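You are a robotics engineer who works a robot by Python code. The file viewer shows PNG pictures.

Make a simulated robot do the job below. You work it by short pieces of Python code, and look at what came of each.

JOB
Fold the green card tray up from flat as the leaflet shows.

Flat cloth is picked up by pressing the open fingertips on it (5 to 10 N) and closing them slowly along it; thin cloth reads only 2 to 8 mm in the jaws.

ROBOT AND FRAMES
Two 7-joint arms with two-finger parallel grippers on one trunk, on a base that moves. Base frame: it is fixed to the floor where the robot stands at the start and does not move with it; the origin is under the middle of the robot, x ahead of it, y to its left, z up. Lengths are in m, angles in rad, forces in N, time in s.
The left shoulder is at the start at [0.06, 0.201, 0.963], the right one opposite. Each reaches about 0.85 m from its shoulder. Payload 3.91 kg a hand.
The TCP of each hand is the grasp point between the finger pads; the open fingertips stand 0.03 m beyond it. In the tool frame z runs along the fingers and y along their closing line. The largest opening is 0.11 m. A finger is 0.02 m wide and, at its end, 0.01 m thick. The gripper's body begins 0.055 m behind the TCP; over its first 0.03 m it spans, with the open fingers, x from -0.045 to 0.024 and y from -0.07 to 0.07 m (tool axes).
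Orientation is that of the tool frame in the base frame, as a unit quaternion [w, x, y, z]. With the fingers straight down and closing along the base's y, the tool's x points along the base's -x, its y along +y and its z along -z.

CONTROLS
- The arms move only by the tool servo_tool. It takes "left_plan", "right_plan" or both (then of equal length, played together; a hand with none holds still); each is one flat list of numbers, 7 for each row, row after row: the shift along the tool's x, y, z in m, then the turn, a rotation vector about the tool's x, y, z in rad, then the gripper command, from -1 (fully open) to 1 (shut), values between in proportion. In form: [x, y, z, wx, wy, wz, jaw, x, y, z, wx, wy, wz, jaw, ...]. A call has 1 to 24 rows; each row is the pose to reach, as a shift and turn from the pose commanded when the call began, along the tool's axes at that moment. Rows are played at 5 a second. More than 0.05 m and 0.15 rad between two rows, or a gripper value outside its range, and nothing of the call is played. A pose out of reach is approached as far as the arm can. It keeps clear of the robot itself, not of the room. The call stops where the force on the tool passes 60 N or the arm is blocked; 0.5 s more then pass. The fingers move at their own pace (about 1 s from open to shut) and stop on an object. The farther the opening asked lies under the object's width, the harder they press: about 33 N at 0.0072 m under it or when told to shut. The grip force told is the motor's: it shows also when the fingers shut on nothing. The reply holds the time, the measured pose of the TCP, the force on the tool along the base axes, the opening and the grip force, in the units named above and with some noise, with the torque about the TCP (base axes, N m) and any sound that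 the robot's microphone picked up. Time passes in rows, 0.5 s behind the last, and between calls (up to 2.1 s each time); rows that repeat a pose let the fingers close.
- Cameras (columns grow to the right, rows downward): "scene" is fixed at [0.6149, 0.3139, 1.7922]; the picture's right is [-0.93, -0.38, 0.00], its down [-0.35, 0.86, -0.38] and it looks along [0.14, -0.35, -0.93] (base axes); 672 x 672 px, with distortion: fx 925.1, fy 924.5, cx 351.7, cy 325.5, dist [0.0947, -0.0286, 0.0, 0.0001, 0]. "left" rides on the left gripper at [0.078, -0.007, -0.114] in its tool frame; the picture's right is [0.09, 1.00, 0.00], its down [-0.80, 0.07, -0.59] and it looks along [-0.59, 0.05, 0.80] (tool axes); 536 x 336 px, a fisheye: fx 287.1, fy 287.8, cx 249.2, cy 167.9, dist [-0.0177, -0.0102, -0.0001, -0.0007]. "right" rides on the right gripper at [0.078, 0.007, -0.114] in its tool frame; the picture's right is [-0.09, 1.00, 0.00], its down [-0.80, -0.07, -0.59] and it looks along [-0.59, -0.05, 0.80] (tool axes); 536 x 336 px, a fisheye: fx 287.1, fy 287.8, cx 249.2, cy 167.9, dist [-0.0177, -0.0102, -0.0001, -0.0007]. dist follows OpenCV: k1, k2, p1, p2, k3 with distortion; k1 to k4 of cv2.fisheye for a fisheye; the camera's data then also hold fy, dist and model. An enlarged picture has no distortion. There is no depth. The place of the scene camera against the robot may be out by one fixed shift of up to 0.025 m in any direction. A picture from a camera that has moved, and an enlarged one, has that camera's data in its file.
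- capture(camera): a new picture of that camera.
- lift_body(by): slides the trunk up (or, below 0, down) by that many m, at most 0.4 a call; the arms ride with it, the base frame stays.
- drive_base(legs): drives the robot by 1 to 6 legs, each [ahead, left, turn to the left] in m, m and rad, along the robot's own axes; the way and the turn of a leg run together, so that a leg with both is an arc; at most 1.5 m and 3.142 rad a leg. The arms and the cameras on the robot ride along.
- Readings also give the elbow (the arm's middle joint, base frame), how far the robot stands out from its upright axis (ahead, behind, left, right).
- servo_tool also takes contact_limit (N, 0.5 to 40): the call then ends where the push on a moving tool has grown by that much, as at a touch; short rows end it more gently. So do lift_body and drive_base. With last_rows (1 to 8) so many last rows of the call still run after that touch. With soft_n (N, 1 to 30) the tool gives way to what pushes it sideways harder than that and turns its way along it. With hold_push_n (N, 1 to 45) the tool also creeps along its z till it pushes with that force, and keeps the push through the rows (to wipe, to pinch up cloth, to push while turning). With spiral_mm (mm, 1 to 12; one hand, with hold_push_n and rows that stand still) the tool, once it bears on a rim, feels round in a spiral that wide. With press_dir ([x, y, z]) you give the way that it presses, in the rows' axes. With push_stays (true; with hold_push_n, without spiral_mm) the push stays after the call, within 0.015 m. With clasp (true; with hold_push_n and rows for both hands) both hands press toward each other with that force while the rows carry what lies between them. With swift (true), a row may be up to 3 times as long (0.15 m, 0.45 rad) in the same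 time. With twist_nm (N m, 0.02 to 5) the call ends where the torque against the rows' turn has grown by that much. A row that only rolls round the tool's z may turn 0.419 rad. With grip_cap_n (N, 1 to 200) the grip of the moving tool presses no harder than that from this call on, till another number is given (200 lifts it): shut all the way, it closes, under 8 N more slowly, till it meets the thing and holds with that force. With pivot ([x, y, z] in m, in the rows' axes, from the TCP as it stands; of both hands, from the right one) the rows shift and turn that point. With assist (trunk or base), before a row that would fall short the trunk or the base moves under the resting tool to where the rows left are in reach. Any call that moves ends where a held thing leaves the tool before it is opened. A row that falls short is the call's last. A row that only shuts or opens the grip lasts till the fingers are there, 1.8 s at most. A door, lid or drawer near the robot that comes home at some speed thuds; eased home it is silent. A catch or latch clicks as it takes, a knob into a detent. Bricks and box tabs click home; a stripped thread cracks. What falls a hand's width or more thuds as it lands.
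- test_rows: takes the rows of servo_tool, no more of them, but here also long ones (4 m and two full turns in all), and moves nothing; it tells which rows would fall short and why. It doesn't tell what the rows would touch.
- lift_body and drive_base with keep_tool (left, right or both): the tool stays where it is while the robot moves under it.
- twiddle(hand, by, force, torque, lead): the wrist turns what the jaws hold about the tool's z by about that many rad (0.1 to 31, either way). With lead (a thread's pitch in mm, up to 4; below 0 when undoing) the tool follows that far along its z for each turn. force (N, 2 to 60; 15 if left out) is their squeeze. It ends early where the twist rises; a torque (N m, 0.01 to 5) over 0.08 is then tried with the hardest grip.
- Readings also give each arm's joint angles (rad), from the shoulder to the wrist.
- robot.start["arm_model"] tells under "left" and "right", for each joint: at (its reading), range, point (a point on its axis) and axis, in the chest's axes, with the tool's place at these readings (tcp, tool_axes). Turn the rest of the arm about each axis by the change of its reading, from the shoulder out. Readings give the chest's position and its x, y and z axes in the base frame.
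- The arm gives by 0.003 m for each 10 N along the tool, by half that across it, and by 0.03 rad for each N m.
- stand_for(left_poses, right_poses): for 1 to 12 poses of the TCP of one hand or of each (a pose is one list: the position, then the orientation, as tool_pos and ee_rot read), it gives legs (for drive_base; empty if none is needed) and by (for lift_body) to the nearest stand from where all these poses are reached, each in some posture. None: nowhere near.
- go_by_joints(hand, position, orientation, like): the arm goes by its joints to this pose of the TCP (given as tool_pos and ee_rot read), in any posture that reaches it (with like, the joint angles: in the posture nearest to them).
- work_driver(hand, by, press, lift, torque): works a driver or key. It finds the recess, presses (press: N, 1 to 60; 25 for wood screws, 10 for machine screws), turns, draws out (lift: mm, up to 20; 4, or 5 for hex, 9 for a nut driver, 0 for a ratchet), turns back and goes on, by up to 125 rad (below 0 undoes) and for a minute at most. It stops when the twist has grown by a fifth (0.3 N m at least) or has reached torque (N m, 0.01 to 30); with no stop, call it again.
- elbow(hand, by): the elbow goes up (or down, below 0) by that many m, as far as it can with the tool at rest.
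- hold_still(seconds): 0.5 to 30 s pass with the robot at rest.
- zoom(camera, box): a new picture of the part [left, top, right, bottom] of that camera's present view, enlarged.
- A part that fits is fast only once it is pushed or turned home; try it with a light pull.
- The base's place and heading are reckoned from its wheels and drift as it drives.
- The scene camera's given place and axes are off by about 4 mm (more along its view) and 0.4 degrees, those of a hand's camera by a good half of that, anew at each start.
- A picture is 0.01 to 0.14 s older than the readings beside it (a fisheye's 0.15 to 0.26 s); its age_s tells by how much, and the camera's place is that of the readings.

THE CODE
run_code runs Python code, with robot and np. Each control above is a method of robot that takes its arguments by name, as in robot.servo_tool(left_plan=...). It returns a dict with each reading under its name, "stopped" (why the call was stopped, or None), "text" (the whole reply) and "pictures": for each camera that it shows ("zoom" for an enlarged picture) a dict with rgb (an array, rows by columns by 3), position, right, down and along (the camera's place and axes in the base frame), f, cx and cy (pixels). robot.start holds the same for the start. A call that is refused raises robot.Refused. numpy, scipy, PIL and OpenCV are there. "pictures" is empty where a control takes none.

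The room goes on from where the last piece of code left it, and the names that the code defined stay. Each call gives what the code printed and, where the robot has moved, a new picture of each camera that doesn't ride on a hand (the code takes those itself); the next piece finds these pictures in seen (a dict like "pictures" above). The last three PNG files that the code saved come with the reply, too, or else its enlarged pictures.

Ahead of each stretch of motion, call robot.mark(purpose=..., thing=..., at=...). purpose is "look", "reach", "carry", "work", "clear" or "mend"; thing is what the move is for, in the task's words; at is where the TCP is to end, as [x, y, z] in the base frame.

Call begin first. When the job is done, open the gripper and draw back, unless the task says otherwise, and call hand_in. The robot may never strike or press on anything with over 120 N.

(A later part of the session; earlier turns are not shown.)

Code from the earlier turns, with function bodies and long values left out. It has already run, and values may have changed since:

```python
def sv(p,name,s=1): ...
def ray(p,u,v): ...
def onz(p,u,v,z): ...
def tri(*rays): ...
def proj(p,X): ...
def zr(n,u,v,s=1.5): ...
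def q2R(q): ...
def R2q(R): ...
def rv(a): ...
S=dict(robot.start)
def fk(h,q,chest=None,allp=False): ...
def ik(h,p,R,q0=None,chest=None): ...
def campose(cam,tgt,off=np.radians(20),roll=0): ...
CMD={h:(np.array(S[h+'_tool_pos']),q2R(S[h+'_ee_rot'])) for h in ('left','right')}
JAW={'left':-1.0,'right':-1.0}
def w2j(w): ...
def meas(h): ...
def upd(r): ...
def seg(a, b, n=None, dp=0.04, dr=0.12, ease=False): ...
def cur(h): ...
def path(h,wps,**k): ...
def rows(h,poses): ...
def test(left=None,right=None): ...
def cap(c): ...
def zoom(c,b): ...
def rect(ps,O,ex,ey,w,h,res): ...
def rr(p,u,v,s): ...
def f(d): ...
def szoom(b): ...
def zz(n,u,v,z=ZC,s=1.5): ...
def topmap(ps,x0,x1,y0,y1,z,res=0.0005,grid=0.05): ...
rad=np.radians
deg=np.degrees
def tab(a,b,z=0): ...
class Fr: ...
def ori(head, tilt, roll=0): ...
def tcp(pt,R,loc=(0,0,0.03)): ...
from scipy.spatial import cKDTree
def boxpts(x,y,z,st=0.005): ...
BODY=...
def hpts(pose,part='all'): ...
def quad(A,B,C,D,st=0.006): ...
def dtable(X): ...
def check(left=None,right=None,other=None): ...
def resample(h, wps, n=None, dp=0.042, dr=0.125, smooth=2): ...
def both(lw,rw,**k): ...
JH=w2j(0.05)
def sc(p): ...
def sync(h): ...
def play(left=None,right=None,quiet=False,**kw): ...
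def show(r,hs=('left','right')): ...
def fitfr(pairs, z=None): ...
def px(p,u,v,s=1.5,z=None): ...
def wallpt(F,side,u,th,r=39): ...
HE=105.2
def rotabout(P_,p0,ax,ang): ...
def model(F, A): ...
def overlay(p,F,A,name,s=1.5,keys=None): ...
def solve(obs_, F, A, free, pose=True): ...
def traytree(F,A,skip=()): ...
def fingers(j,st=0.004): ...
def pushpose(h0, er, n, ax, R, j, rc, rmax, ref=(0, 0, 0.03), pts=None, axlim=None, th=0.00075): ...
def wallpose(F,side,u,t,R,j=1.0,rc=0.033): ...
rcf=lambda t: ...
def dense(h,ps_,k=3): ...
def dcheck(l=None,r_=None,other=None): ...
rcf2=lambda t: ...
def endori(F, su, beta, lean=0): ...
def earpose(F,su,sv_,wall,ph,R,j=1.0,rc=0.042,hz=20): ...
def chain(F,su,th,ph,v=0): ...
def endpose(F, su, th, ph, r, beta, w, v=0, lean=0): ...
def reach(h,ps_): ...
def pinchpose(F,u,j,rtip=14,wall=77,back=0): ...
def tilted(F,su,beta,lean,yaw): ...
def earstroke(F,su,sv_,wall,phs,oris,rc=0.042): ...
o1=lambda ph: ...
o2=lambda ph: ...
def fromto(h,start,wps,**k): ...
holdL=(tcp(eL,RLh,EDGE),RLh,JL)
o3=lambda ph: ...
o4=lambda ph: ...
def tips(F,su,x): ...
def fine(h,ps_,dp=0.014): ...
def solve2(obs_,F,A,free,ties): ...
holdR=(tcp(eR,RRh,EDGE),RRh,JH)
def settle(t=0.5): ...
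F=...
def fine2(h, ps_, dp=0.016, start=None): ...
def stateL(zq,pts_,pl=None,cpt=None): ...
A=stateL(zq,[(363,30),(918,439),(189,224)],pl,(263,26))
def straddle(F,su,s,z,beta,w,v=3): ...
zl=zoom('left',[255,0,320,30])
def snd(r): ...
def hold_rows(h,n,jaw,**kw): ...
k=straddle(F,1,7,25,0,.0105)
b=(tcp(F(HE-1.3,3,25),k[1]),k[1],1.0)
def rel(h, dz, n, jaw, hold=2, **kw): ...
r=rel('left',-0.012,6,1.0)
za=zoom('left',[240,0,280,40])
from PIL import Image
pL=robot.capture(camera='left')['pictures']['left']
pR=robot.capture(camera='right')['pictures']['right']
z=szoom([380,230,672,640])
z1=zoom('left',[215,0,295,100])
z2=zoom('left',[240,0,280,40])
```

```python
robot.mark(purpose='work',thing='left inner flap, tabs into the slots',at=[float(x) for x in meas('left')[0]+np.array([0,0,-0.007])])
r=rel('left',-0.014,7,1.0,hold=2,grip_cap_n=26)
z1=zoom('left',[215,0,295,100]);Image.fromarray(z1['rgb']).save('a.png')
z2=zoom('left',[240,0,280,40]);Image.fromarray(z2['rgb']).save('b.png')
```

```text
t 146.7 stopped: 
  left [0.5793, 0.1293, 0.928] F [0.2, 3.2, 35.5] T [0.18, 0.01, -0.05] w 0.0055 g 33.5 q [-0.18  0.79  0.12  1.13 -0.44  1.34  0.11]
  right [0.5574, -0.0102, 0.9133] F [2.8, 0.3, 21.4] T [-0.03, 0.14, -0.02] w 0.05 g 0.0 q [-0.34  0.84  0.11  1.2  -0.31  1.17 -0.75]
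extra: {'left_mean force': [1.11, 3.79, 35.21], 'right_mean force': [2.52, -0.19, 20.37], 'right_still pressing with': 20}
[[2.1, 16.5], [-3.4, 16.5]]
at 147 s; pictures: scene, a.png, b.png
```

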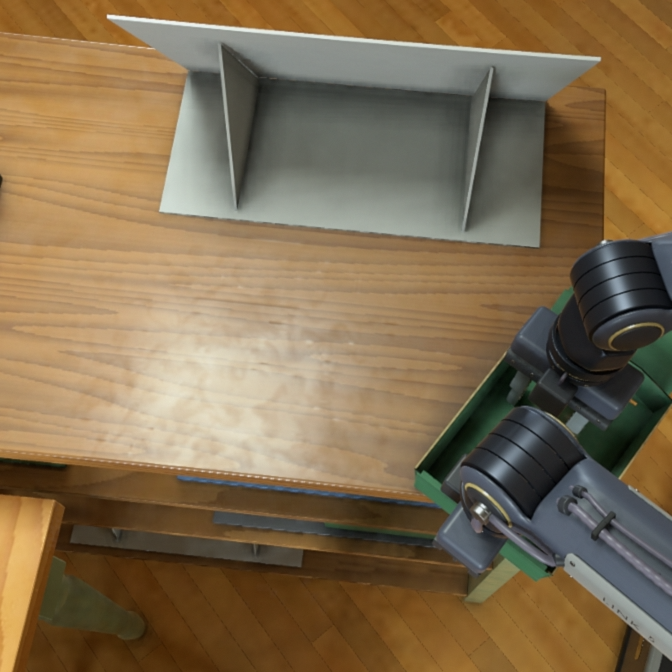

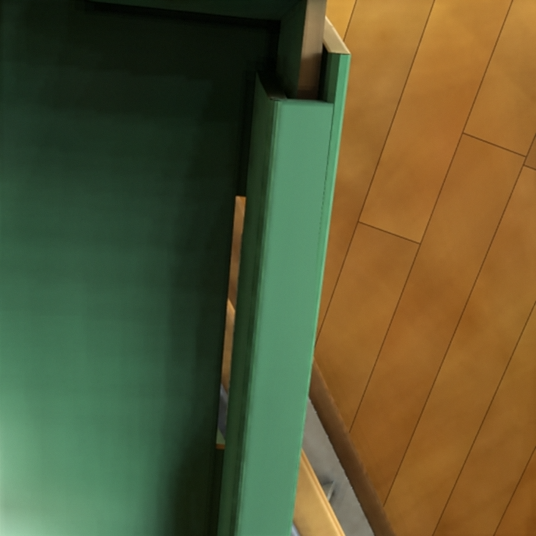

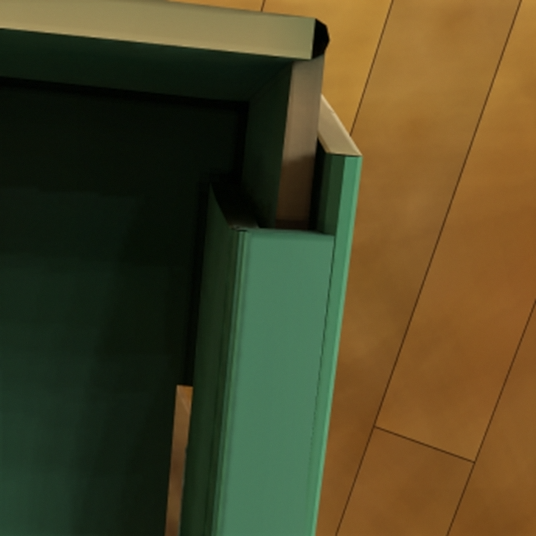

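```python
zprev=z1
r=rel('left',0.016,4,1.0,hold=2)
z1=zoom('left',[215,0,295,100]);Image.fromarray(z1['rgb']).save('a.png')
print(holdR,holdL)
```

```text
t 148.0 stopped: 
  left [0.5794, 0.1295, 0.9281] F [1.2, 3.2, 3.8] T [0.05, -0.23, -0.03] w 0.0055 g 32.8 q [-0.18  0.78  0.12  1.13 -0.43  1.34  0.1 ]
  right [0.5575, -0.0101, 0.9133] F [0.3, -0.2, 18.8] T [-0.09, 0.1, -0.01] w 0.05 g 0.0 q [-0.34  0.83  0.11  1.2  -0.31  1.17 -0.75]
extra: {'left_mean force': [1.07, 1.9, 4.61], 'right_mean force': [-0.27, -0.27, 20.33], 'right_still pressing with': 20}
[[2.0, 16.6], [-3.5, 16.6]]
(array([ 0.5568, -0.0109,  0.9126]), array([[-0.2703, -0.962 ,  0.038 ],
       [-0.9527,  0.2729,  0.1339],
       [-0.1392,  0.    , -0.9903]]), 0.09090909090909083) (array([0.583 , 0.0495, 0.9126]), array([[ 0.2772,  0.96  , -0.039 ],
       [ 0.9507, -0.28  , -0.1336],
       [-0.1392,  0.    , -0.9903]]), 0.2727272727272727)
at 148 s; pictures: scene, a.png
```

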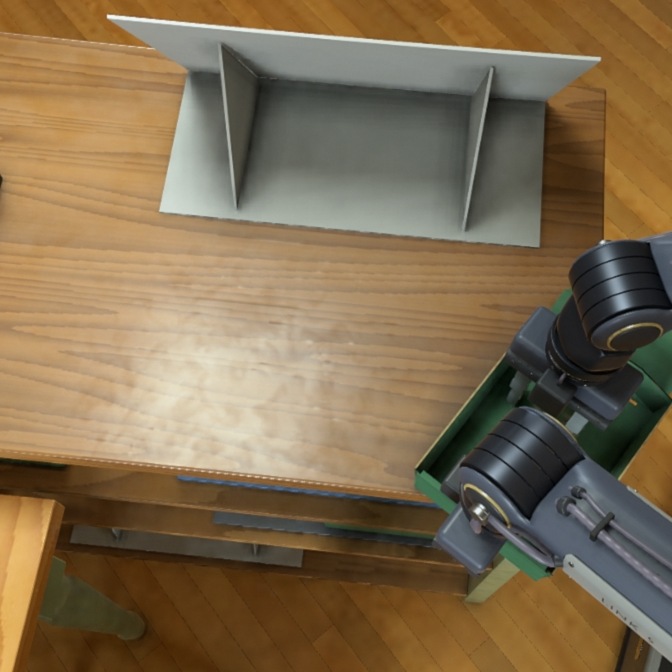

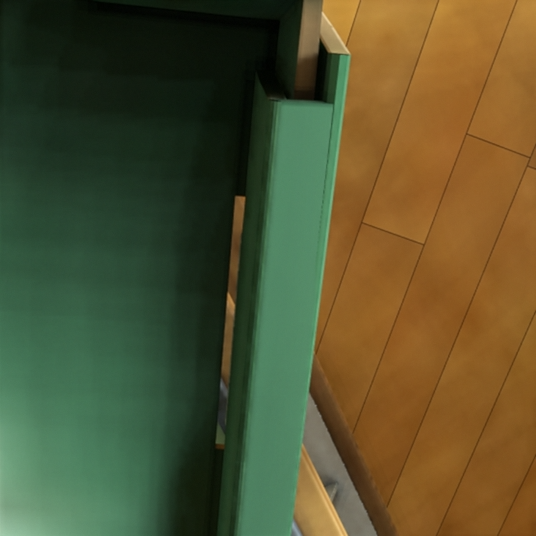

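```python
Rl=ori(deg(F.h),29);pl_=tcp(F(-32,-4,42),Rl)
p0,R0_,j0=cur('right');pm=meas('right')[0]
rp=[(pm+[0,0,0.001],R0_,j0)]
CMD_save=CMD['right'];CMD['right']=(rp[0][0],R0_)
rp+=resample('right',[(pl_,Rl,w2j(0.08))],dp=0.02,dr=0.1);CMD['right']=CMD_save
rp+=[rp[-1]]*2
pL0,RL0,_=cur('left')
lp=[(pL0+[0,0,0.0022],RL0,1.0)]
print(len(rp));dcheck(None,rp[1:],traytree(F,A,skip=('floor',)));reach('right',rp)
print(list(model(F,A).keys()))
print(F.inv(pl_+Rl@np.array([0.078,0.007,-0.114])))
```

```text
7
18 rows {'hands': (0.0349, 0), 'R stand': (0.1096, 11), 'R body-table': (0.0825, 0), 'R fing-table': (0.0014, 0), 'R body-tray': (0.0324, 0), 'R fing-tray': (0.0005, 0)}
  ik right max err 0.0 elbow min 1.2 j6 0.92 1.17 chair 0.366
['base', 'w+', 'e++', 'e-+', 'w-', 'e+-', 'e--', 'n+', 's+', 'f+', 'slot++', 'slot+-', 'n-', 's-', 'f-', 'slot-+', 'slot--']
[-170.0329    3.      130.1301]
at 148 s; pictures: none, as the robot has not moved
```

```python
robot.mark(purpose='look',thing='tabs and slots of the left flap',at=[float(x) for x in pl_])
r=play(left=lp,right=rp)
pR=robot.capture(camera='right')['pictures']['right']
Image.fromarray(pR['rgb']).resize((1072,672),Image.LANCZOS).save('R.png')
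print([px(pR,F(100,v,0)) for v in (-50,-26,26,50)])
```

```text
off right [-0.0014  0.0006 -0.0073] 0.006
t 150.3 stopped: 
  left [0.5785, 0.1279, 0.93] F [0.0, 1.2, 1.9] T [-0.03, -0.13, 0.02] w 0.0055 g 32.8 q [-0.18  0.78  0.12  1.13 -0.43  1.35  0.11]
  right [0.543, -0.0186, 0.9424] F [0.5, -0.6, -0.6] T [-0.02, 0.0, -0.02] w 0.0801 g 0.0 q [-0.12  0.65  0.27  1.44 -0.1   0.9  -0.93]
Traceback (most recent call last):
  File "code76", line 5, in <module>
    print([px(pR,F(100,v,0)) for v in (-50,-26,26,50)])
           ~~^^^^^^^^^^^^^^^
TypeError: px() missing 1 required positional argument: 'v'
at 150 s; pictures: scene, R.png
```

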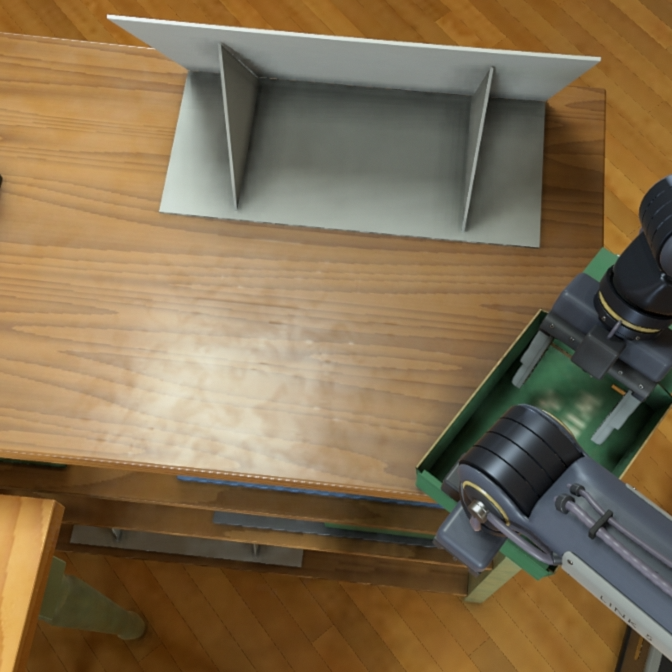

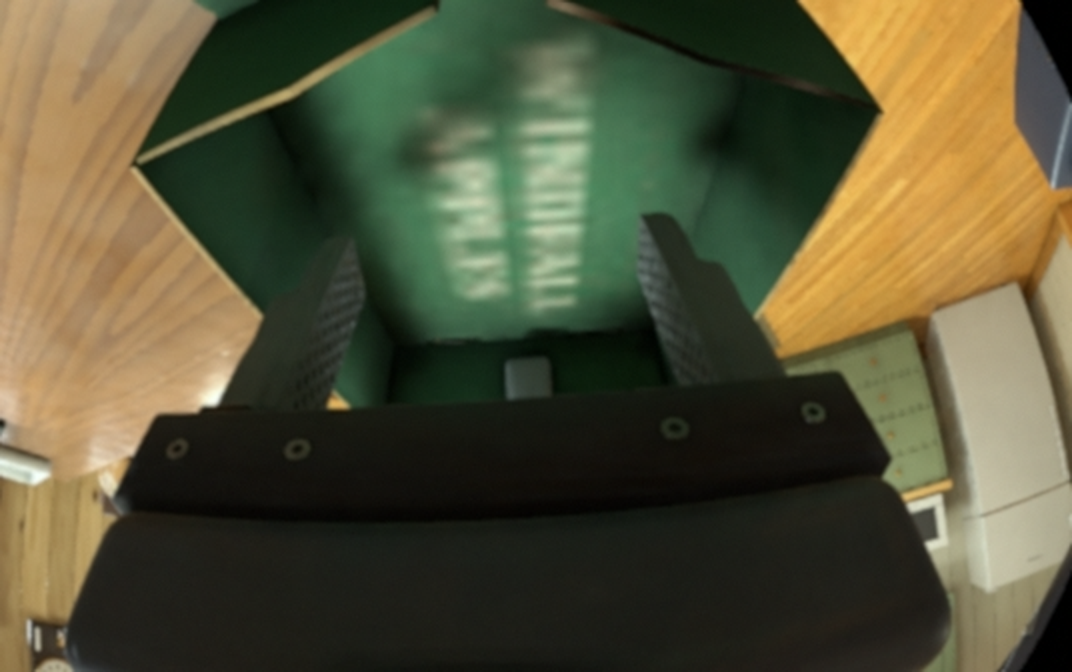

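```python
def enh(z,name,g=0.6,rot=True):
    a=(np.clip(z['rgb']/255.,0,1)**g*255).astype(np.uint8)
    im=Image.fromarray(a)
    if rot: im=im.rotate(180)
    im.resize((im.width*2,im.height*2),Image.LANCZOS).save(name)
za=zoom('right',[188,135,268,205]);zb=zoom('right',[258,130,338,200])
enh(za,'a.png');enh(zb,'b.png')
```

```text
at 150 s; pictures: a.png, b.png
```

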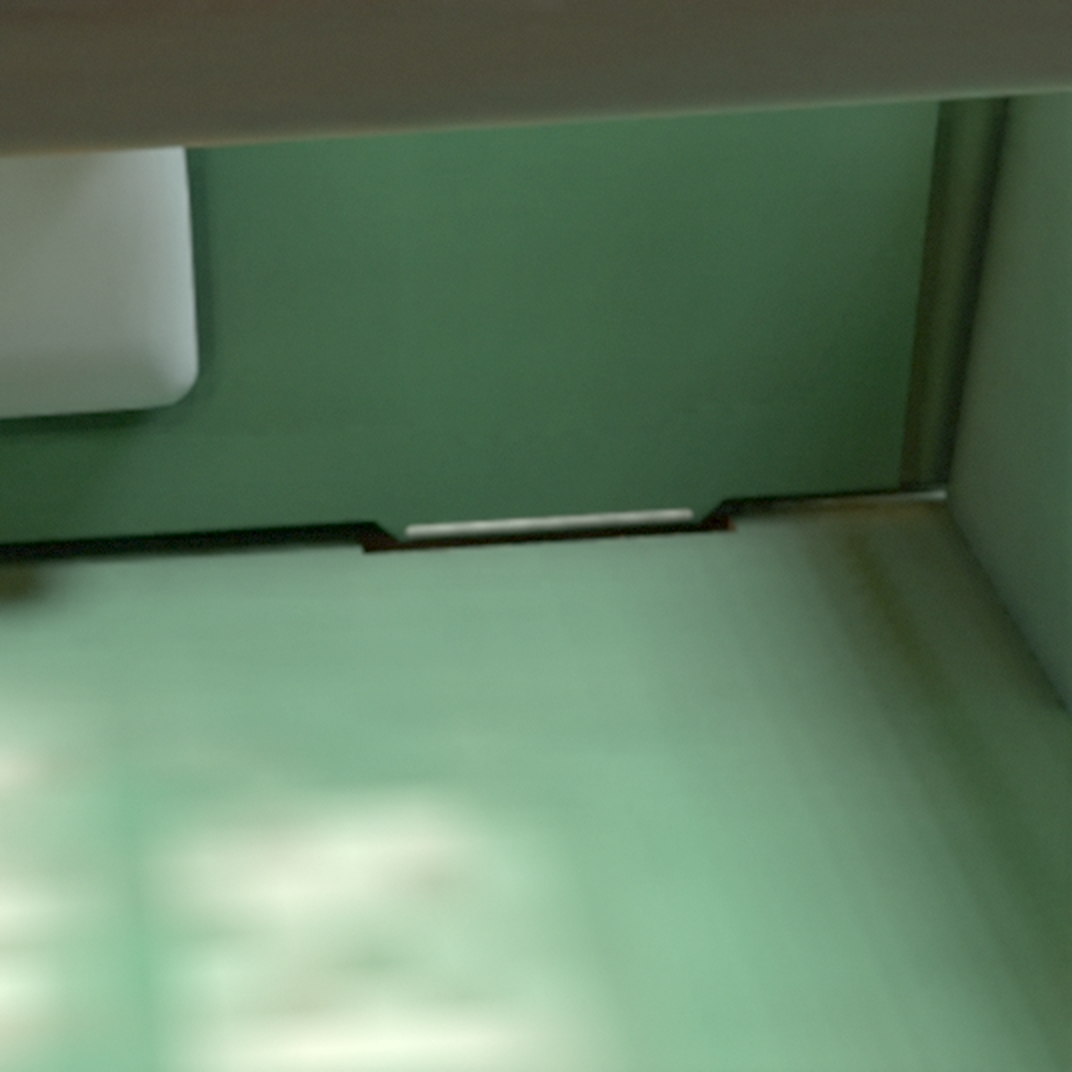

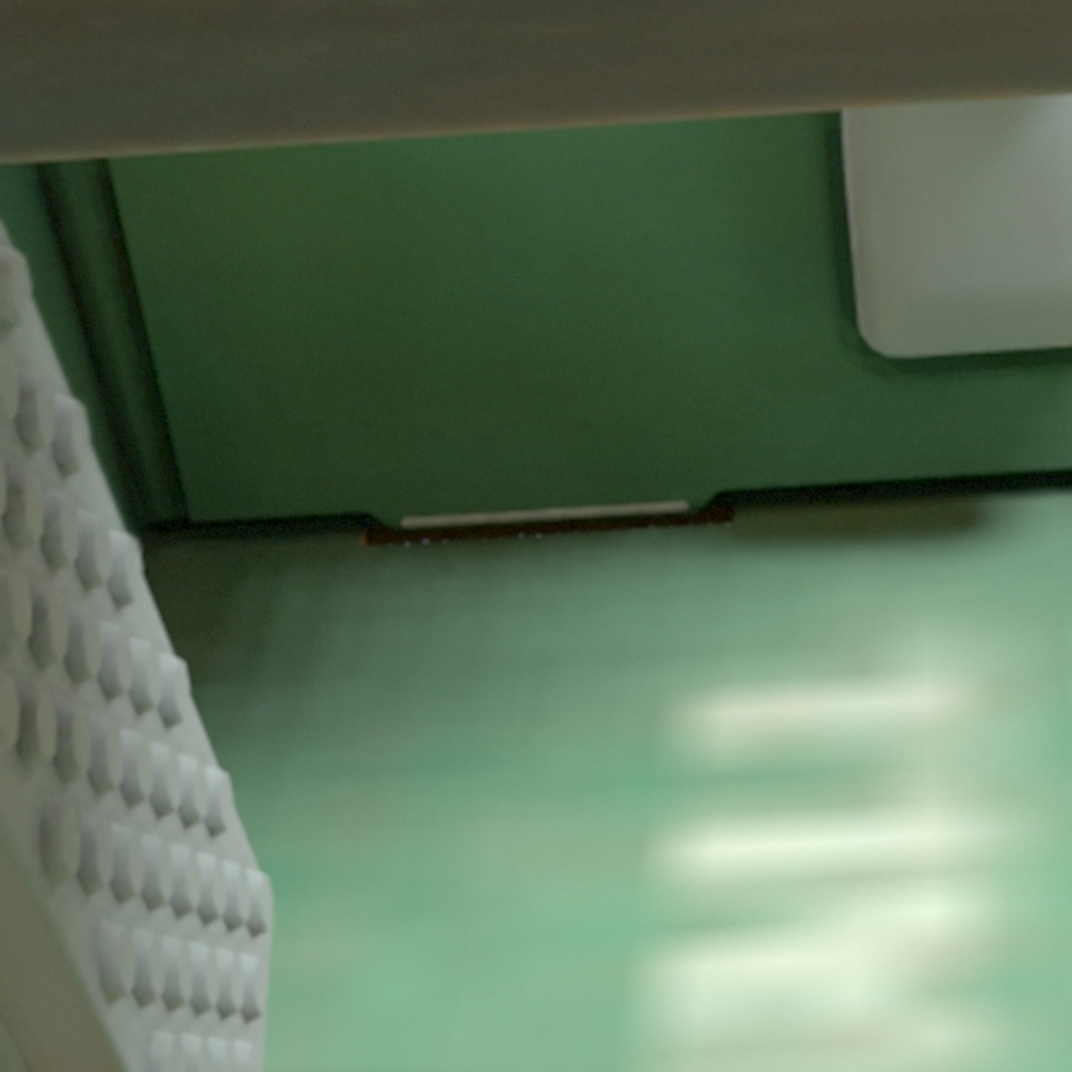

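```python
za0,zb0=za,zb
Rl=ori(deg(F.h),36);pl_=tcp(F(-22,-4,42),Rl)
rp=resample('right',[(pl_,Rl,w2j(0.08))],n=3)
dcheck(None,rp,traytree(F,A,skip=('base',)))
robot.mark(purpose='look',thing='top strip of the left flap',at=[float(x) for x in pl_])
r=play(left=[cur('left')]*6,right=rp,grip_cap_n=3);snd(r)
pR=robot.capture(camera='right')['pictures']['right']
print(proj(pR,np.array([F(100,v,z) for v in (-70,70) for z in (0,53)])))
Image.fromarray(pR['rgb']).resize((1072,672),Image.LANCZOS).save('R.png')
```

```text
9 rows {'hands': (0.0657, 0), 'R stand': (0.109, 6), 'R body-table': (0.0914, 8), 'R fing-table': (0.0319, 0), 'R body-tray': (0.0146, 8), 'R fing-tray': (0.0186, 1)}
t 151.5 stopped: 
  left [0.5785, 0.1279, 0.9296] F [0.2, -0.8, 0.7] T [-0.02, -0.1, -0.03] w 0.006 g 5.6 q [-0.18  0.78  0.12  1.13 -0.43  1.35  0.1 ]
  right [0.5467, -0.0119, 0.9477] F [-0.3, 0.5, -0.8] T [0.04, -0.02, 0.0] w 0.0801 g 0.1 q [-0.04  0.65  0.35  1.47 -0.02  0.81 -1.01]
extra: {'left_mean force': [-0.11, -0.14, 0.6], 'right_mean force': [0.24, -0.01, -0.07]}
[[193.496  146.9227]
 [193.1827 196.9133]
 [327.9739 136.9605]
 [335.2653 186.903 ]]
at 152 s; pictures: scene, R.png
```

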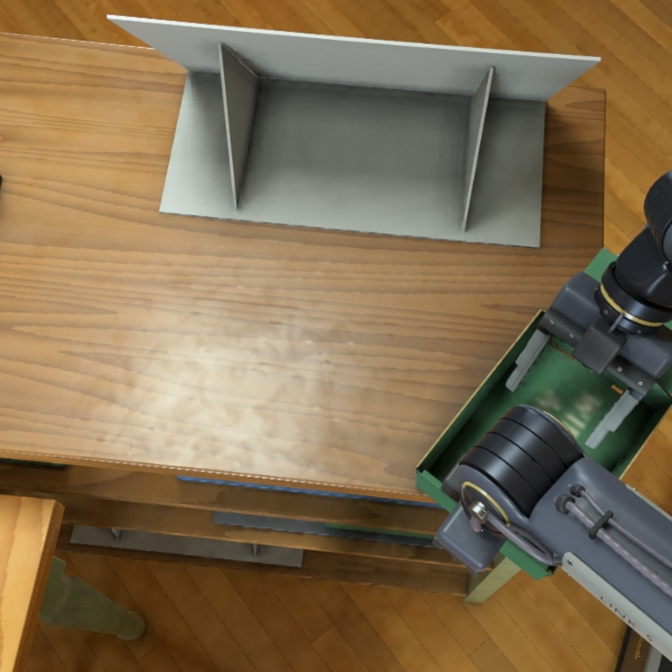

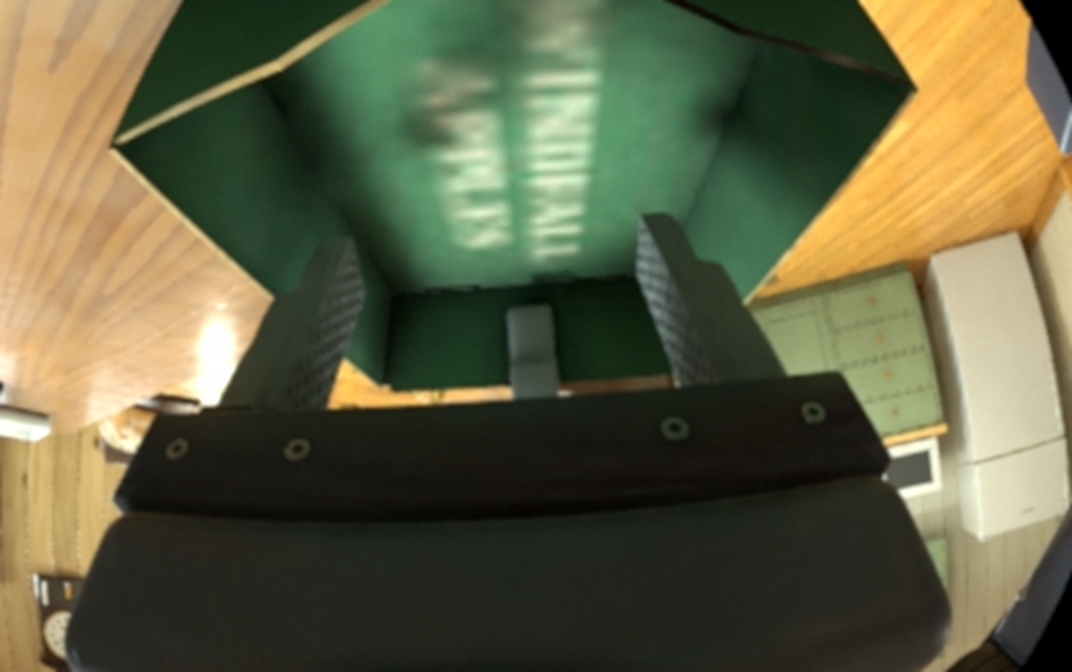

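```python
za=zoom('right',[180,128,260,208]);enh(za,'a.png')
zc=zoom('right',[180,178,210,208]);enh(zc,'b.png',g=0.5)
z1=zoom('left',[215,0,295,100]);Image.fromarray(z1['rgb']).resize((1072,1072),Image.LANCZOS).save('c.png')
```

```text
at 152 s; pictures: a.png, b.png, c.png
```

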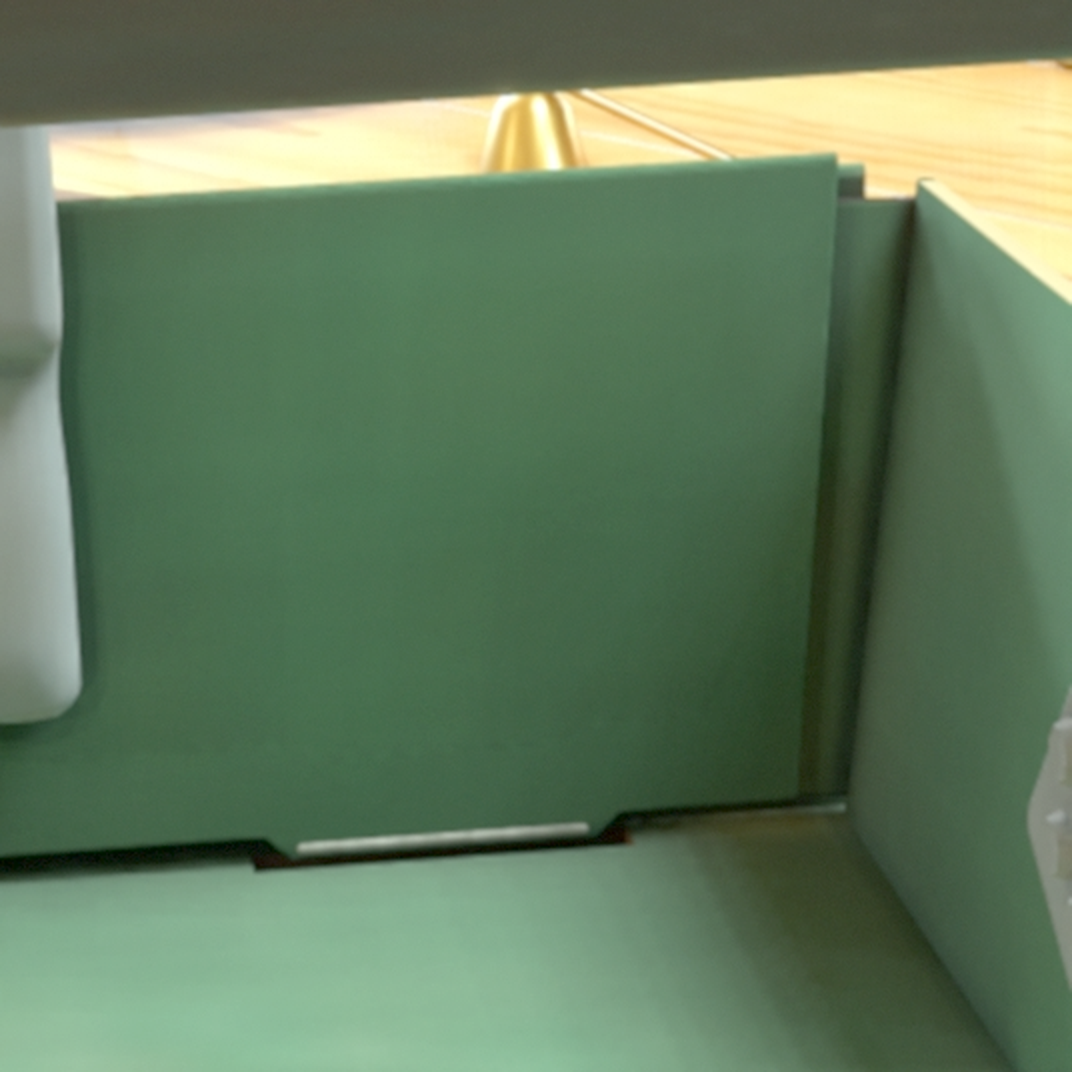

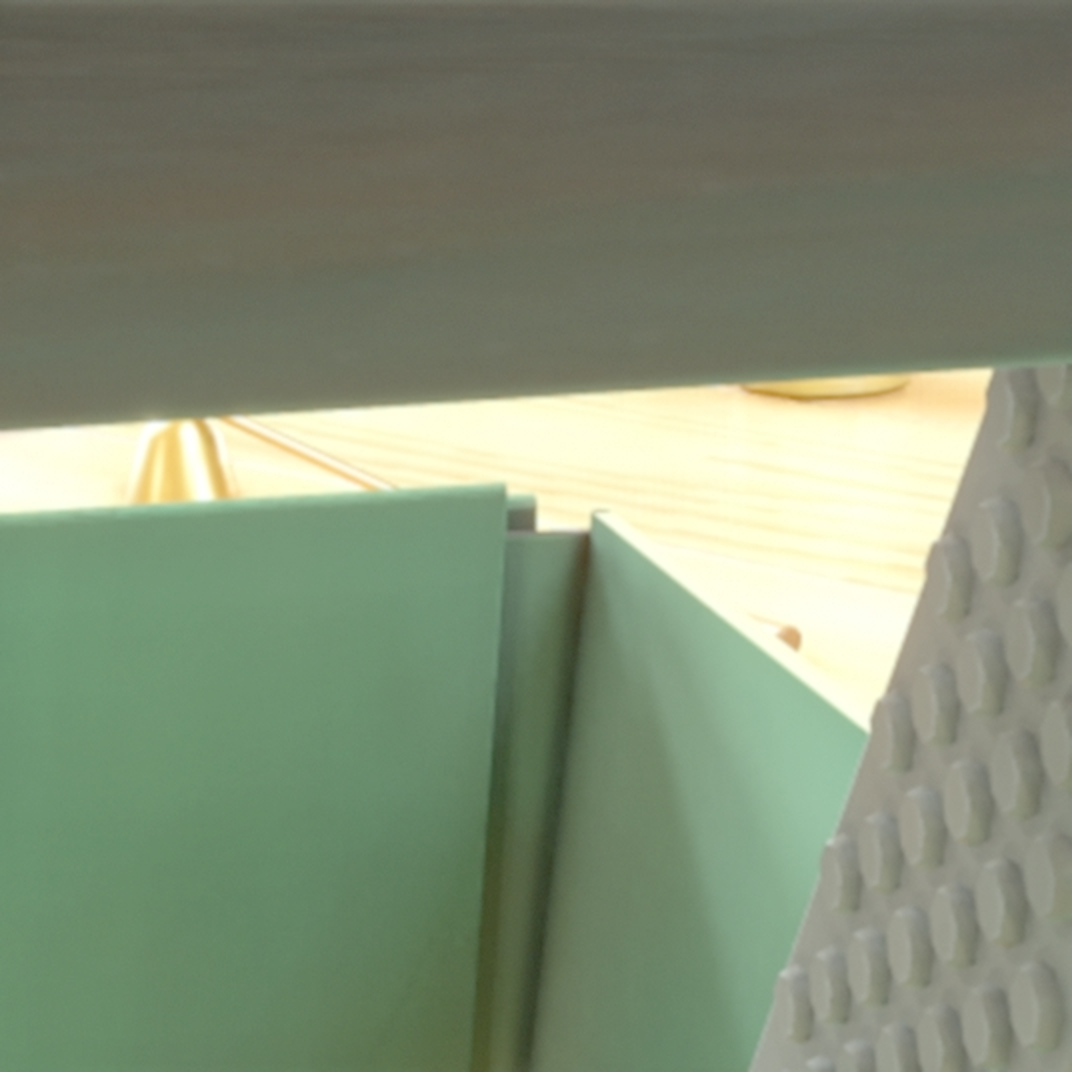

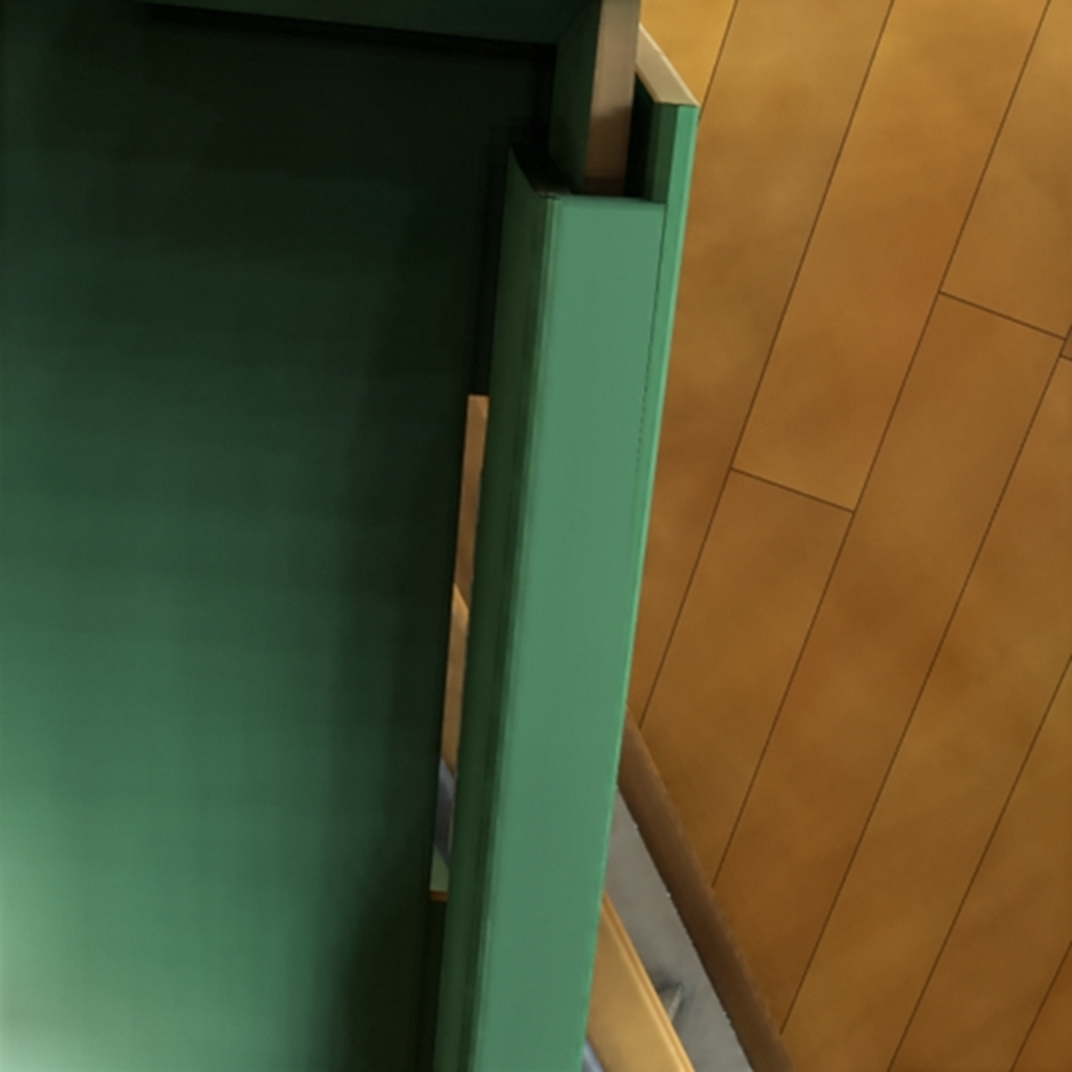

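```python
print(tips(F,1,(*meas('left'),w2j(S['left_width']))), F.inv(meas('left')[0]))
def unrot(x,y): return ((1071-x+.5)/2-.5,(1071-y+.5)/2-.5)
def ray(p,x,y):
    d=np.array(p['along'])+np.array(p['right'])*(x-p['cx'])/p['f']+np.array(p['down'])*(y-p['cy'])/p['f'];return np.array(p['position']),d
def onu(p,x,y,u):
    o,d=ray(p,*unrot(x,y));t=((F(u,0,0)-o)@F.u)/(d@F.u);return np.round(F.inv(o+t*d),1)
for nm,xy,u in [('flap top corner',(835,154),101.5),('wall top corner',(863,165),105.5),('slot in corners',(254,870),99),('slot2',(632,842),99),('long wall top',(920,182),103.5)]:
    print(nm,onu(za,*xy,u))
```

```text
[[4.1, 18.1], [-1.9, 18.1]] [104.1811   4.47    48.1   ]
flap top corner [101.5 -66.6  52.7]
wall top corner [105.5 -69.8  50.8]
slot in corners [ 99.  -20.4  -0.3]
slot2 [ 99.  -50.1  -0.4]
long wall top [103.5 -73.6  49.7]
at 152 s; pictures: none, as the robot has not moved
```

```python
Cp=F(102.3,-53,53.1);wj=0.10
for lean in (12,-12):
    Rp=rv(F.u*rad(lean))@ori(deg(F.h),20);print(lean,np.round([Rp[:,2]@F.u,Rp[:,2]@F.v],2))
Rp=rv(F.u*rad(10))@ori(deg(F.h),20)
sg=1 if Rp[:,1]@F.v>0 else -1
pp=tcp(Cp,Rp,(0,sg*(wj/2+0.002),0.03));print(F.inv(pp),pp)
j=w2j(wj)
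wps=[(cur('right')[0]+[0,0,0.035]-F.v*0.01,None,j),(pp+[0,0,0.035]-F.u*0.06,Rp,j),(pp+[0,0,0.007],Rp,j)]
rp=resample('right',wps,dp=0.035)
A2=dict(A);A2.update({'n+':90,'s+':70,'f+':110})
dcheck(None,rp,traytree(F,A2,skip=('base',)));reach('right',rp);t_=test(right=rp+[(pp-[0,0,0.003],Rp,j)])
```

```text
12 [0.34 0.2 ]
-12 [ 0.34 -0.2 ]
[  92.0394 -109.1053   71.8328] [0.6841 0.0844 0.9533]
21 rows {'hands': (0.0059, 11), 'R stand': (0.0792, 6), 'R body-table': (0.101, 0), 'R fing-table': (0.0391, 20), 'R body-tray': (0.0235, 0), 'R fing-tray': (0.0058, 20)}
  ik right max err 0.022 elbow min 0.05 j6 0.9 1.75 chair 0.253
right hand would fall short: row 5, 6, 7, 8 (row 5: joint 4 at its end (1 is at the shoulder); short by 0.017 m and 0.035 rad; no clear posture reaches the last pose from here; it does with the base 0.1 m ahead and 0.0 to the left; it does with the tool turned by [0.227, -0.436, -0.192] rad about the base axes; with assist the robot looks for a place from which the rows are in reach)
at 152 s; pictures: scene
```

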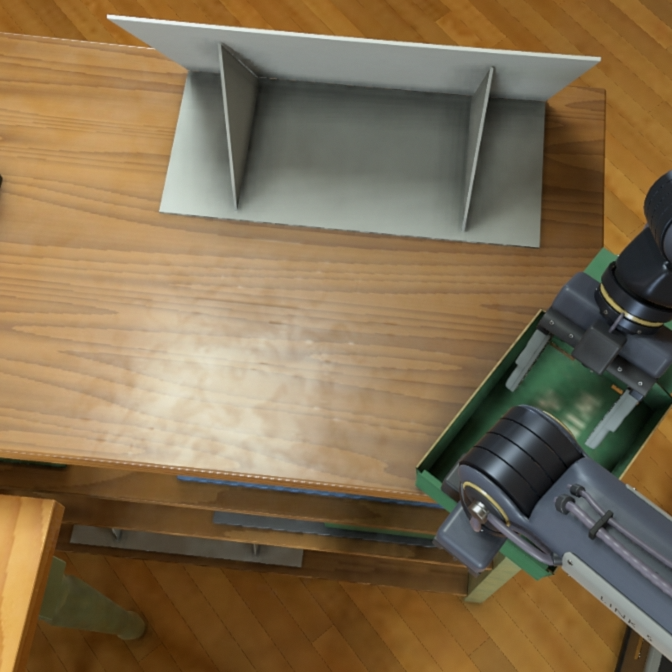

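```python
TL=cKDTree(hpts((*meas('left'),w2j(0.006))))
res=[]
for tilt in (25,30,35,40,45):
  for yaw in (-15,0,10,20,30):
    for lean in (-10,0,10):
      for wj in (0.07,0.108):
        Rp=rv(F.u*rad(lean))@ori(deg(F.h)+yaw,tilt);sg=1 if Rp[:,1]@F.v>0 else -1
        pp=tcp(F(102.3,-55,53.1),Rp,(0,sg*(wj/2+0.004),0.03))
        q,e,er=ik('right',pp,Rp,q0=S['right_joint angles'])
        d=TL.query(hpts((pp,Rp,w2j(wj))))[0].min()
        if e<0.001 and d>0.006: res.append((tilt,yaw,lean,wj,round(float(q[3]),2),round(float(d),3)))
for x in res: print(x)
print(BODY.min(0),BODY.max(0))
```

```text
(40, 0, 10, 0.07, 0.47, 0.009)
(40, 0, 10, 0.108, 0.18, 0.013)
(40, 10, 0, 0.07, 0.43, 0.009)
(45, 0, 0, 0.108, 0.67, 0.007)
(45, 0, 10, 0.07, 0.61, 0.012)
(45, 0, 10, 0.108, 0.42, 0.013)
(45, 10, -10, 0.108, 0.6, 0.007)
(45, 10, 0, 0.07, 0.54, 0.011)
(45, 10, 0, 0.108, 0.27, 0.011)
(45, 10, 10, 0.07, 0.18, 0.018)
(45, 20, -10, 0.07, 0.46, 0.007)
[-0.045 -0.072 -0.245] [ 0.105  0.072 -0.055]
at 152 s; pictures: none, as the robot has not moved
```

```python
pLm,RLm=meas('left')
def Llean(lam,dv=0):
    Q=rv(F.u*rad(-lam));c=pLm+RLm@np.array([0,0,0.015])
    return (c+Q@(pLm-c)+F.v*dv/1000,Q@RLm,1.0)
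print(F.inv(Llean(25)[0]+Llean(25)[1]@np.array([0,0,-0.1])))
for lam in (25,32):
  Lp=Llean(lam);TL=cKDTree(hpts((Lp[0],Lp[1],w2j(0.006))))
  print('lam',lam,'L body-tray',traytree(F,A2).query(hpts(Lp,'body'))[0].min());reach('left',[Lp])
  for tilt in (25,30,35,40):
    for yaw in (-15,0,10):
      for lean in (-10,0):
        for wj in (0.04,0.07,0.108):
          Rp=rv(F.u*rad(lean))@ori(deg(F.h)+yaw,tilt);sg=1 if Rp[:,1]@F.v>0 else -1
          pp=tcp(F(102.3,-54,53.1),Rp,(0,sg*(wj/2+0.004),0.03))
          q,e,er=ik('right',pp,Rp,q0=S['right_joint angles'])
          d=TL.query(hpts((pp,Rp,w2j(wj))))[0].min()
          if e<0.001 and d>0.018 and q[3]>0.4: print((tilt,yaw,lean,wj,round(float(q[3]),2),round(float(d),3)))
```

```text
[104.3222  53.4493 137.1183]
lam 25 L body-tray 0.032817707604324044
  ik left max err 0.0 elbow min 1.59 j6 0.71 0.71 chair 0.209
(25, -15, 0, 0.108, 0.48, 0.027)
(25, 0, -10, 0.108, 0.47, 0.024)
(30, -15, 0, 0.108, 0.66, 0.027)
(30, 0, -10, 0.108, 0.61, 0.024)
(30, 0, 0, 0.07, 0.47, 0.021)
(35, -15, 0, 0.108, 0.79, 0.027)
(35, 0, -10, 0.108, 0.71, 0.025)
(35, 0, 0, 0.07, 0.61, 0.022)
(35, 0, 0, 0.108, 0.43, 0.037)
(35, 10, -10, 0.108, 0.43, 0.03)
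(40, -15, 0, 0.108, 0.9, 0.027)
(40, 0, -10, 0.108, 0.8, 0.026)
(40, 0, 0, 0.07, 0.72, 0.023)
(40, 0, 0, 0.108, 0.57, 0.038)
(40, 10, -10, 0.07, 0.71, 0.018)
(40, 10, -10, 0.108, 0.53, 0.032)
(40, 10, 0, 0.04, 0.61, 0.021)
(40, 10, 0, 0.07, 0.44, 0.03)
lam 32 L body-tray 0.026159823815434233
  ik left max err 0.0 elbow min 1.7 j6 0.51 0.51 chair 0.208
(25, -15, -10, 0.108, 0.76, 0.023)
(25, -15, 0, 0.07, 0.61, 0.019)
(25, -15, 0, 0.108, 0.48, 0.036)
(25, 0, -10, 0.108, 0.47, 0.033)
(25, 10, -10, 0.07, 0.43, 0.02)
(30, -15, -10, 0.108, 0.88, 0.023)
(30, -15, 0, 0.07, 0.76, 0.018)
(30, -15, 0, 0.108, 0.66, 0.036)
(30, 0, -10, 0.108, 0.61, 0.033)
(30, 0, 0, 0.07, 0.47, 0.03)
(30, 10, -10, 0.07, 0.55, 0.021)
(35, -15, -10, 0.108, 0.98, 0.023)
(35, -15, 0, 0.07, 0.88, 0.018)
(35, -15, 0, 0.108, 0.79, 0.036)
(35, 0, -10, 0.108, 0.71, 0.033)
(35, 0, 0, 0.04, 0.73, 0.018)
(35, 0, 0, 0.07, 0.61, 0.03)
(35, 0, 0, 0.108, 0.43, 0.042)
(35, 10, -10, 0.07, 0.64, 0.022)
(35, 10, -10, 0.108, 0.43, 0.039)
(35, 10, 0, 0.04, 0.5, 0.026)
(40, -15, -10, 0.108, 1.07, 0.023)
(40, -15, 0, 0.07, 0.99, 0.018)
(40, -15, 0, 0.108, 0.9, 0.036)
(40, 0, -10, 0.108, 0.8, 0.034)
(40, 0, 0, 0.04, 0.82, 0.019)
(40, 0, 0, 0.07, 0.72, 0.031)
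(40, 0, 0, 0.108, 0.57, 0.042)
(40, 10, -10, 0.07, 0.71, 0.025)
(40, 10, -10, 0.108, 0.53, 0.04)
(40, 10, 0, 0.04, 0.61, 0.028)
(40, 10, 0, 0.07, 0.44, 0.038)
at 152 s; pictures: none, as the robot has not moved
```

```python
wj=0.09;j=w2j(wj);jl=w2j(0.0072)
Rp=ori(deg(F.h)-5,33);sg=1 if Rp[:,1]@F.v>0 else -1
pp=tcp(F(102.3,-54,53.1),Rp,(0,sg*(wj/2+0.004),0.03))
wps=[(cur('right')[0]+[0,0,0.032]-F.v*0.008,None,j),(pp+[0,0,0.03]-F.u*0.05,Rp,j),(pp+[0,0,0.008],Rp,j)]
rp=resample('right',wps,dp=0.03);rp+=[rp[-1]]
lp=[(*Llean(l)[:2],jl) for l in (0,2,7,13,19,24,27)]
dcheck(lp,rp,traytree(F,A2,skip=('base',)));reach('right',rp);t_=test(left=lp,right=rp+[(pp-[0,0,0.003],Rp,j)]);print(len(rp))
```

```text
24 rows {'hands': (0.0136, 10), 'L stand': (0.2593, 0), 'L body-table': (0.086, 23), 'L fing-table': (0.0232, 2), 'L body-tray': (0.031, 23), 'L fing-tray': (0.0002, 0), 'R stand': (0.0809, 9), 'R body-table': (0.1002, 0), 'R fing-table': (0.0462, 0), 'R body-tray': (0.0227, 0), 'R fing-tray': (0.0061, 23)}
  ik right max err 0.0 elbow min 0.57 j6 0.9 1.19 chair 0.255
every row is in reach
8
at 152 s; pictures: scene
```

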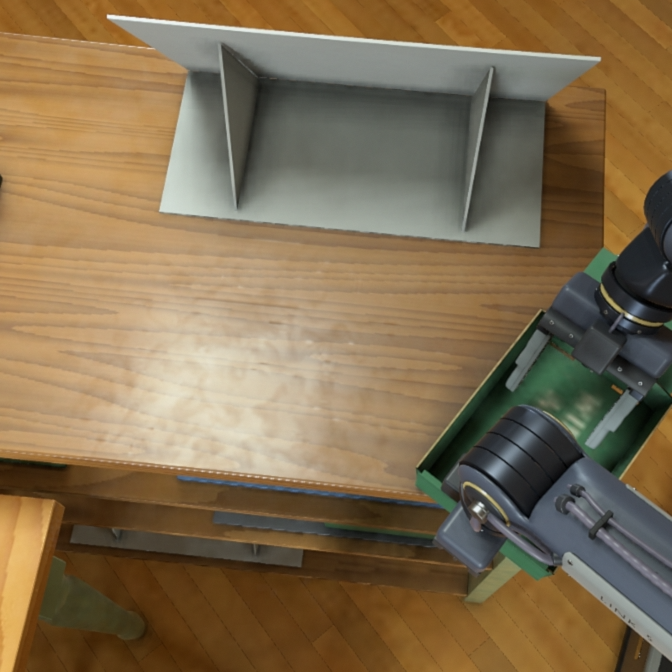

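```python
rp=resample('right',wps,dp=0.021);rp+=[rp[-1]]
dcheck(lp,rp)
robot.mark(purpose='reach',thing='top fold of the left end wall',at=[float(x) for x in rp[-1][0]])
r=play(left=lp,right=rp,grip_cap_n=200);snd(r)
pL=robot.capture(camera='left')['pictures']['left'];pR=robot.capture(camera='right')['pictures']['right']
Image.fromarray(pL['rgb']).resize((1072,672),Image.LANCZOS).save('L.png')
Image.fromarray(pR['rgb']).resize((1072,672),Image.LANCZOS).save('R.png')
print(proj(pL,np.array([F(102,68,53),F(100,38,0)])),proj(pR,np.array([F(102,-54,53),F(100,-38,0)])))
```

```text
33 rows {'hands': (0.0188, 13), 'L stand': (0.2593, 0), 'L body-table': (0.086, 32), 'L fing-table': (0.0232, 2), 'R stand': (0.0808, 13), 'R body-table': (0.0978, 0), 'R fing-table': (0.0437, 0)}
t 154.4 stopped: 
  left [0.5729, 0.1309, 0.9267] F [0.5, 0.2, -0.6] T [0.01, 0.0, 0.02] w 0.0069 g 1.4 q [-0.15  0.52  0.09  1.62 -0.55  0.65  0.24]
  right [0.6739, 0.0768, 0.9696] F [0.1, 0.2, -1.0] T [-0.03, 0.0, -0.01] w 0.09 g 0.0 q [-0.31  1.12  0.24  0.58 -0.12  1.19 -0.82]
extra: {}
[[255.5156  85.9682]
 [248.5442  49.1995]] [[331.9549 107.3261]
 [338.9987  40.4529]]
at 154 s; pictures: scene, L.png, R.png
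```

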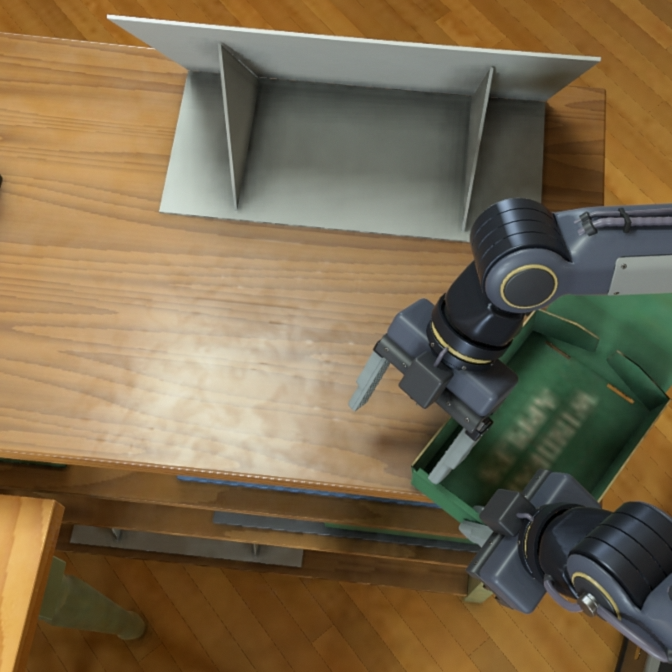

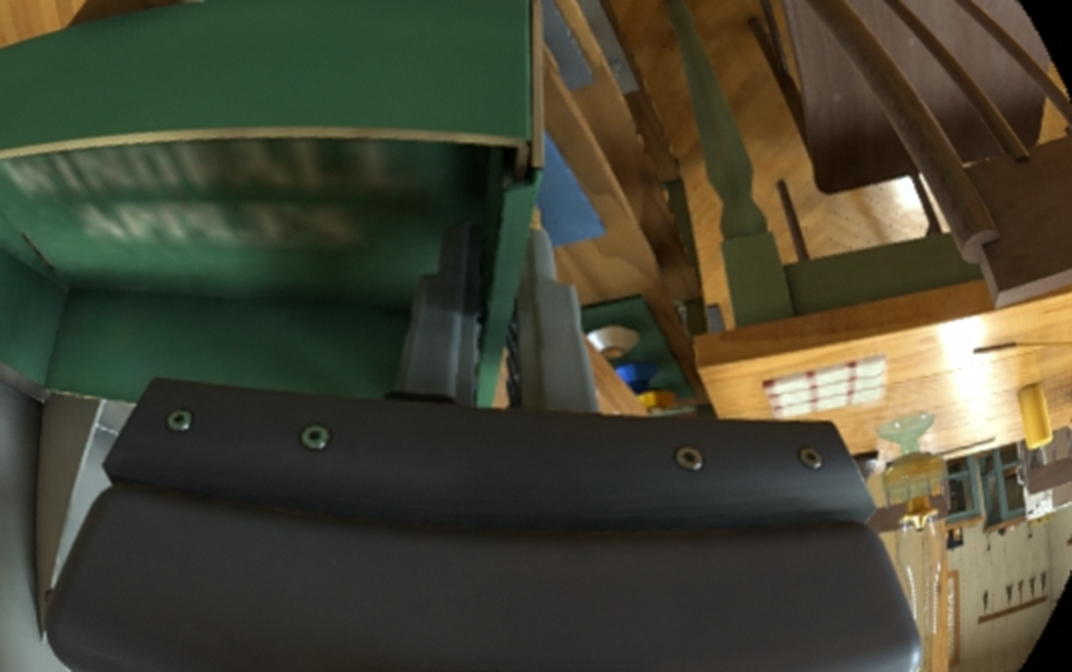

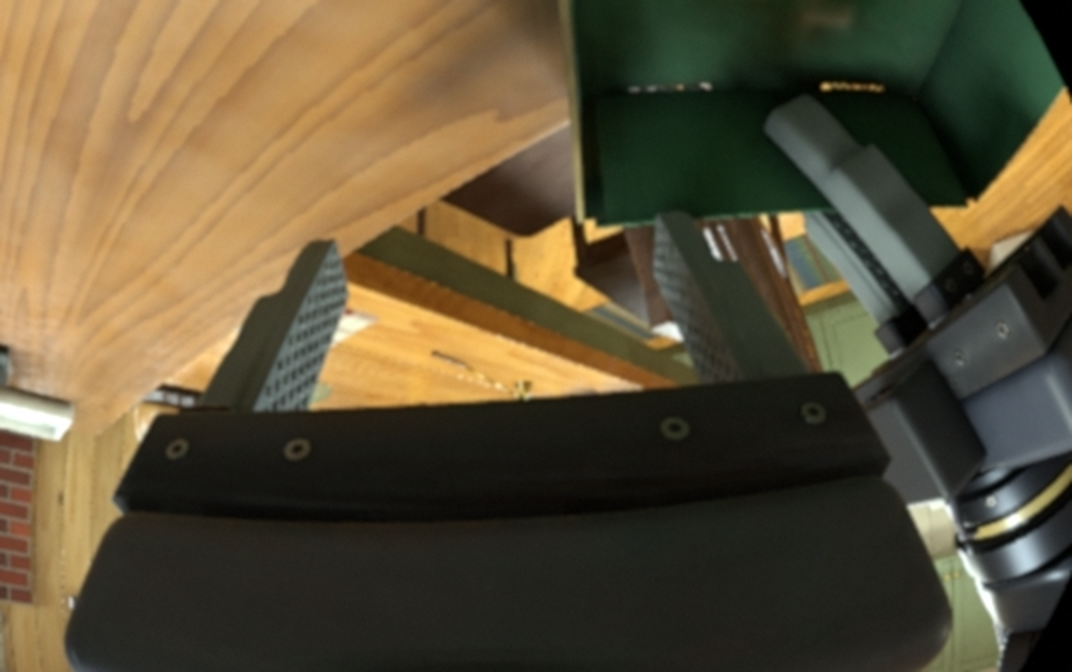

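```python
def views():
    global zl,zr
    zl=zoom('left',[220,45,300,125]);zr=zoom('right',[280,30,370,120])
    enh(zl,'a.png',g=0.7);enh(zr,'b.png',g=0.6)
views()
```

```text
at 154 s; pictures: a.png, b.png
```

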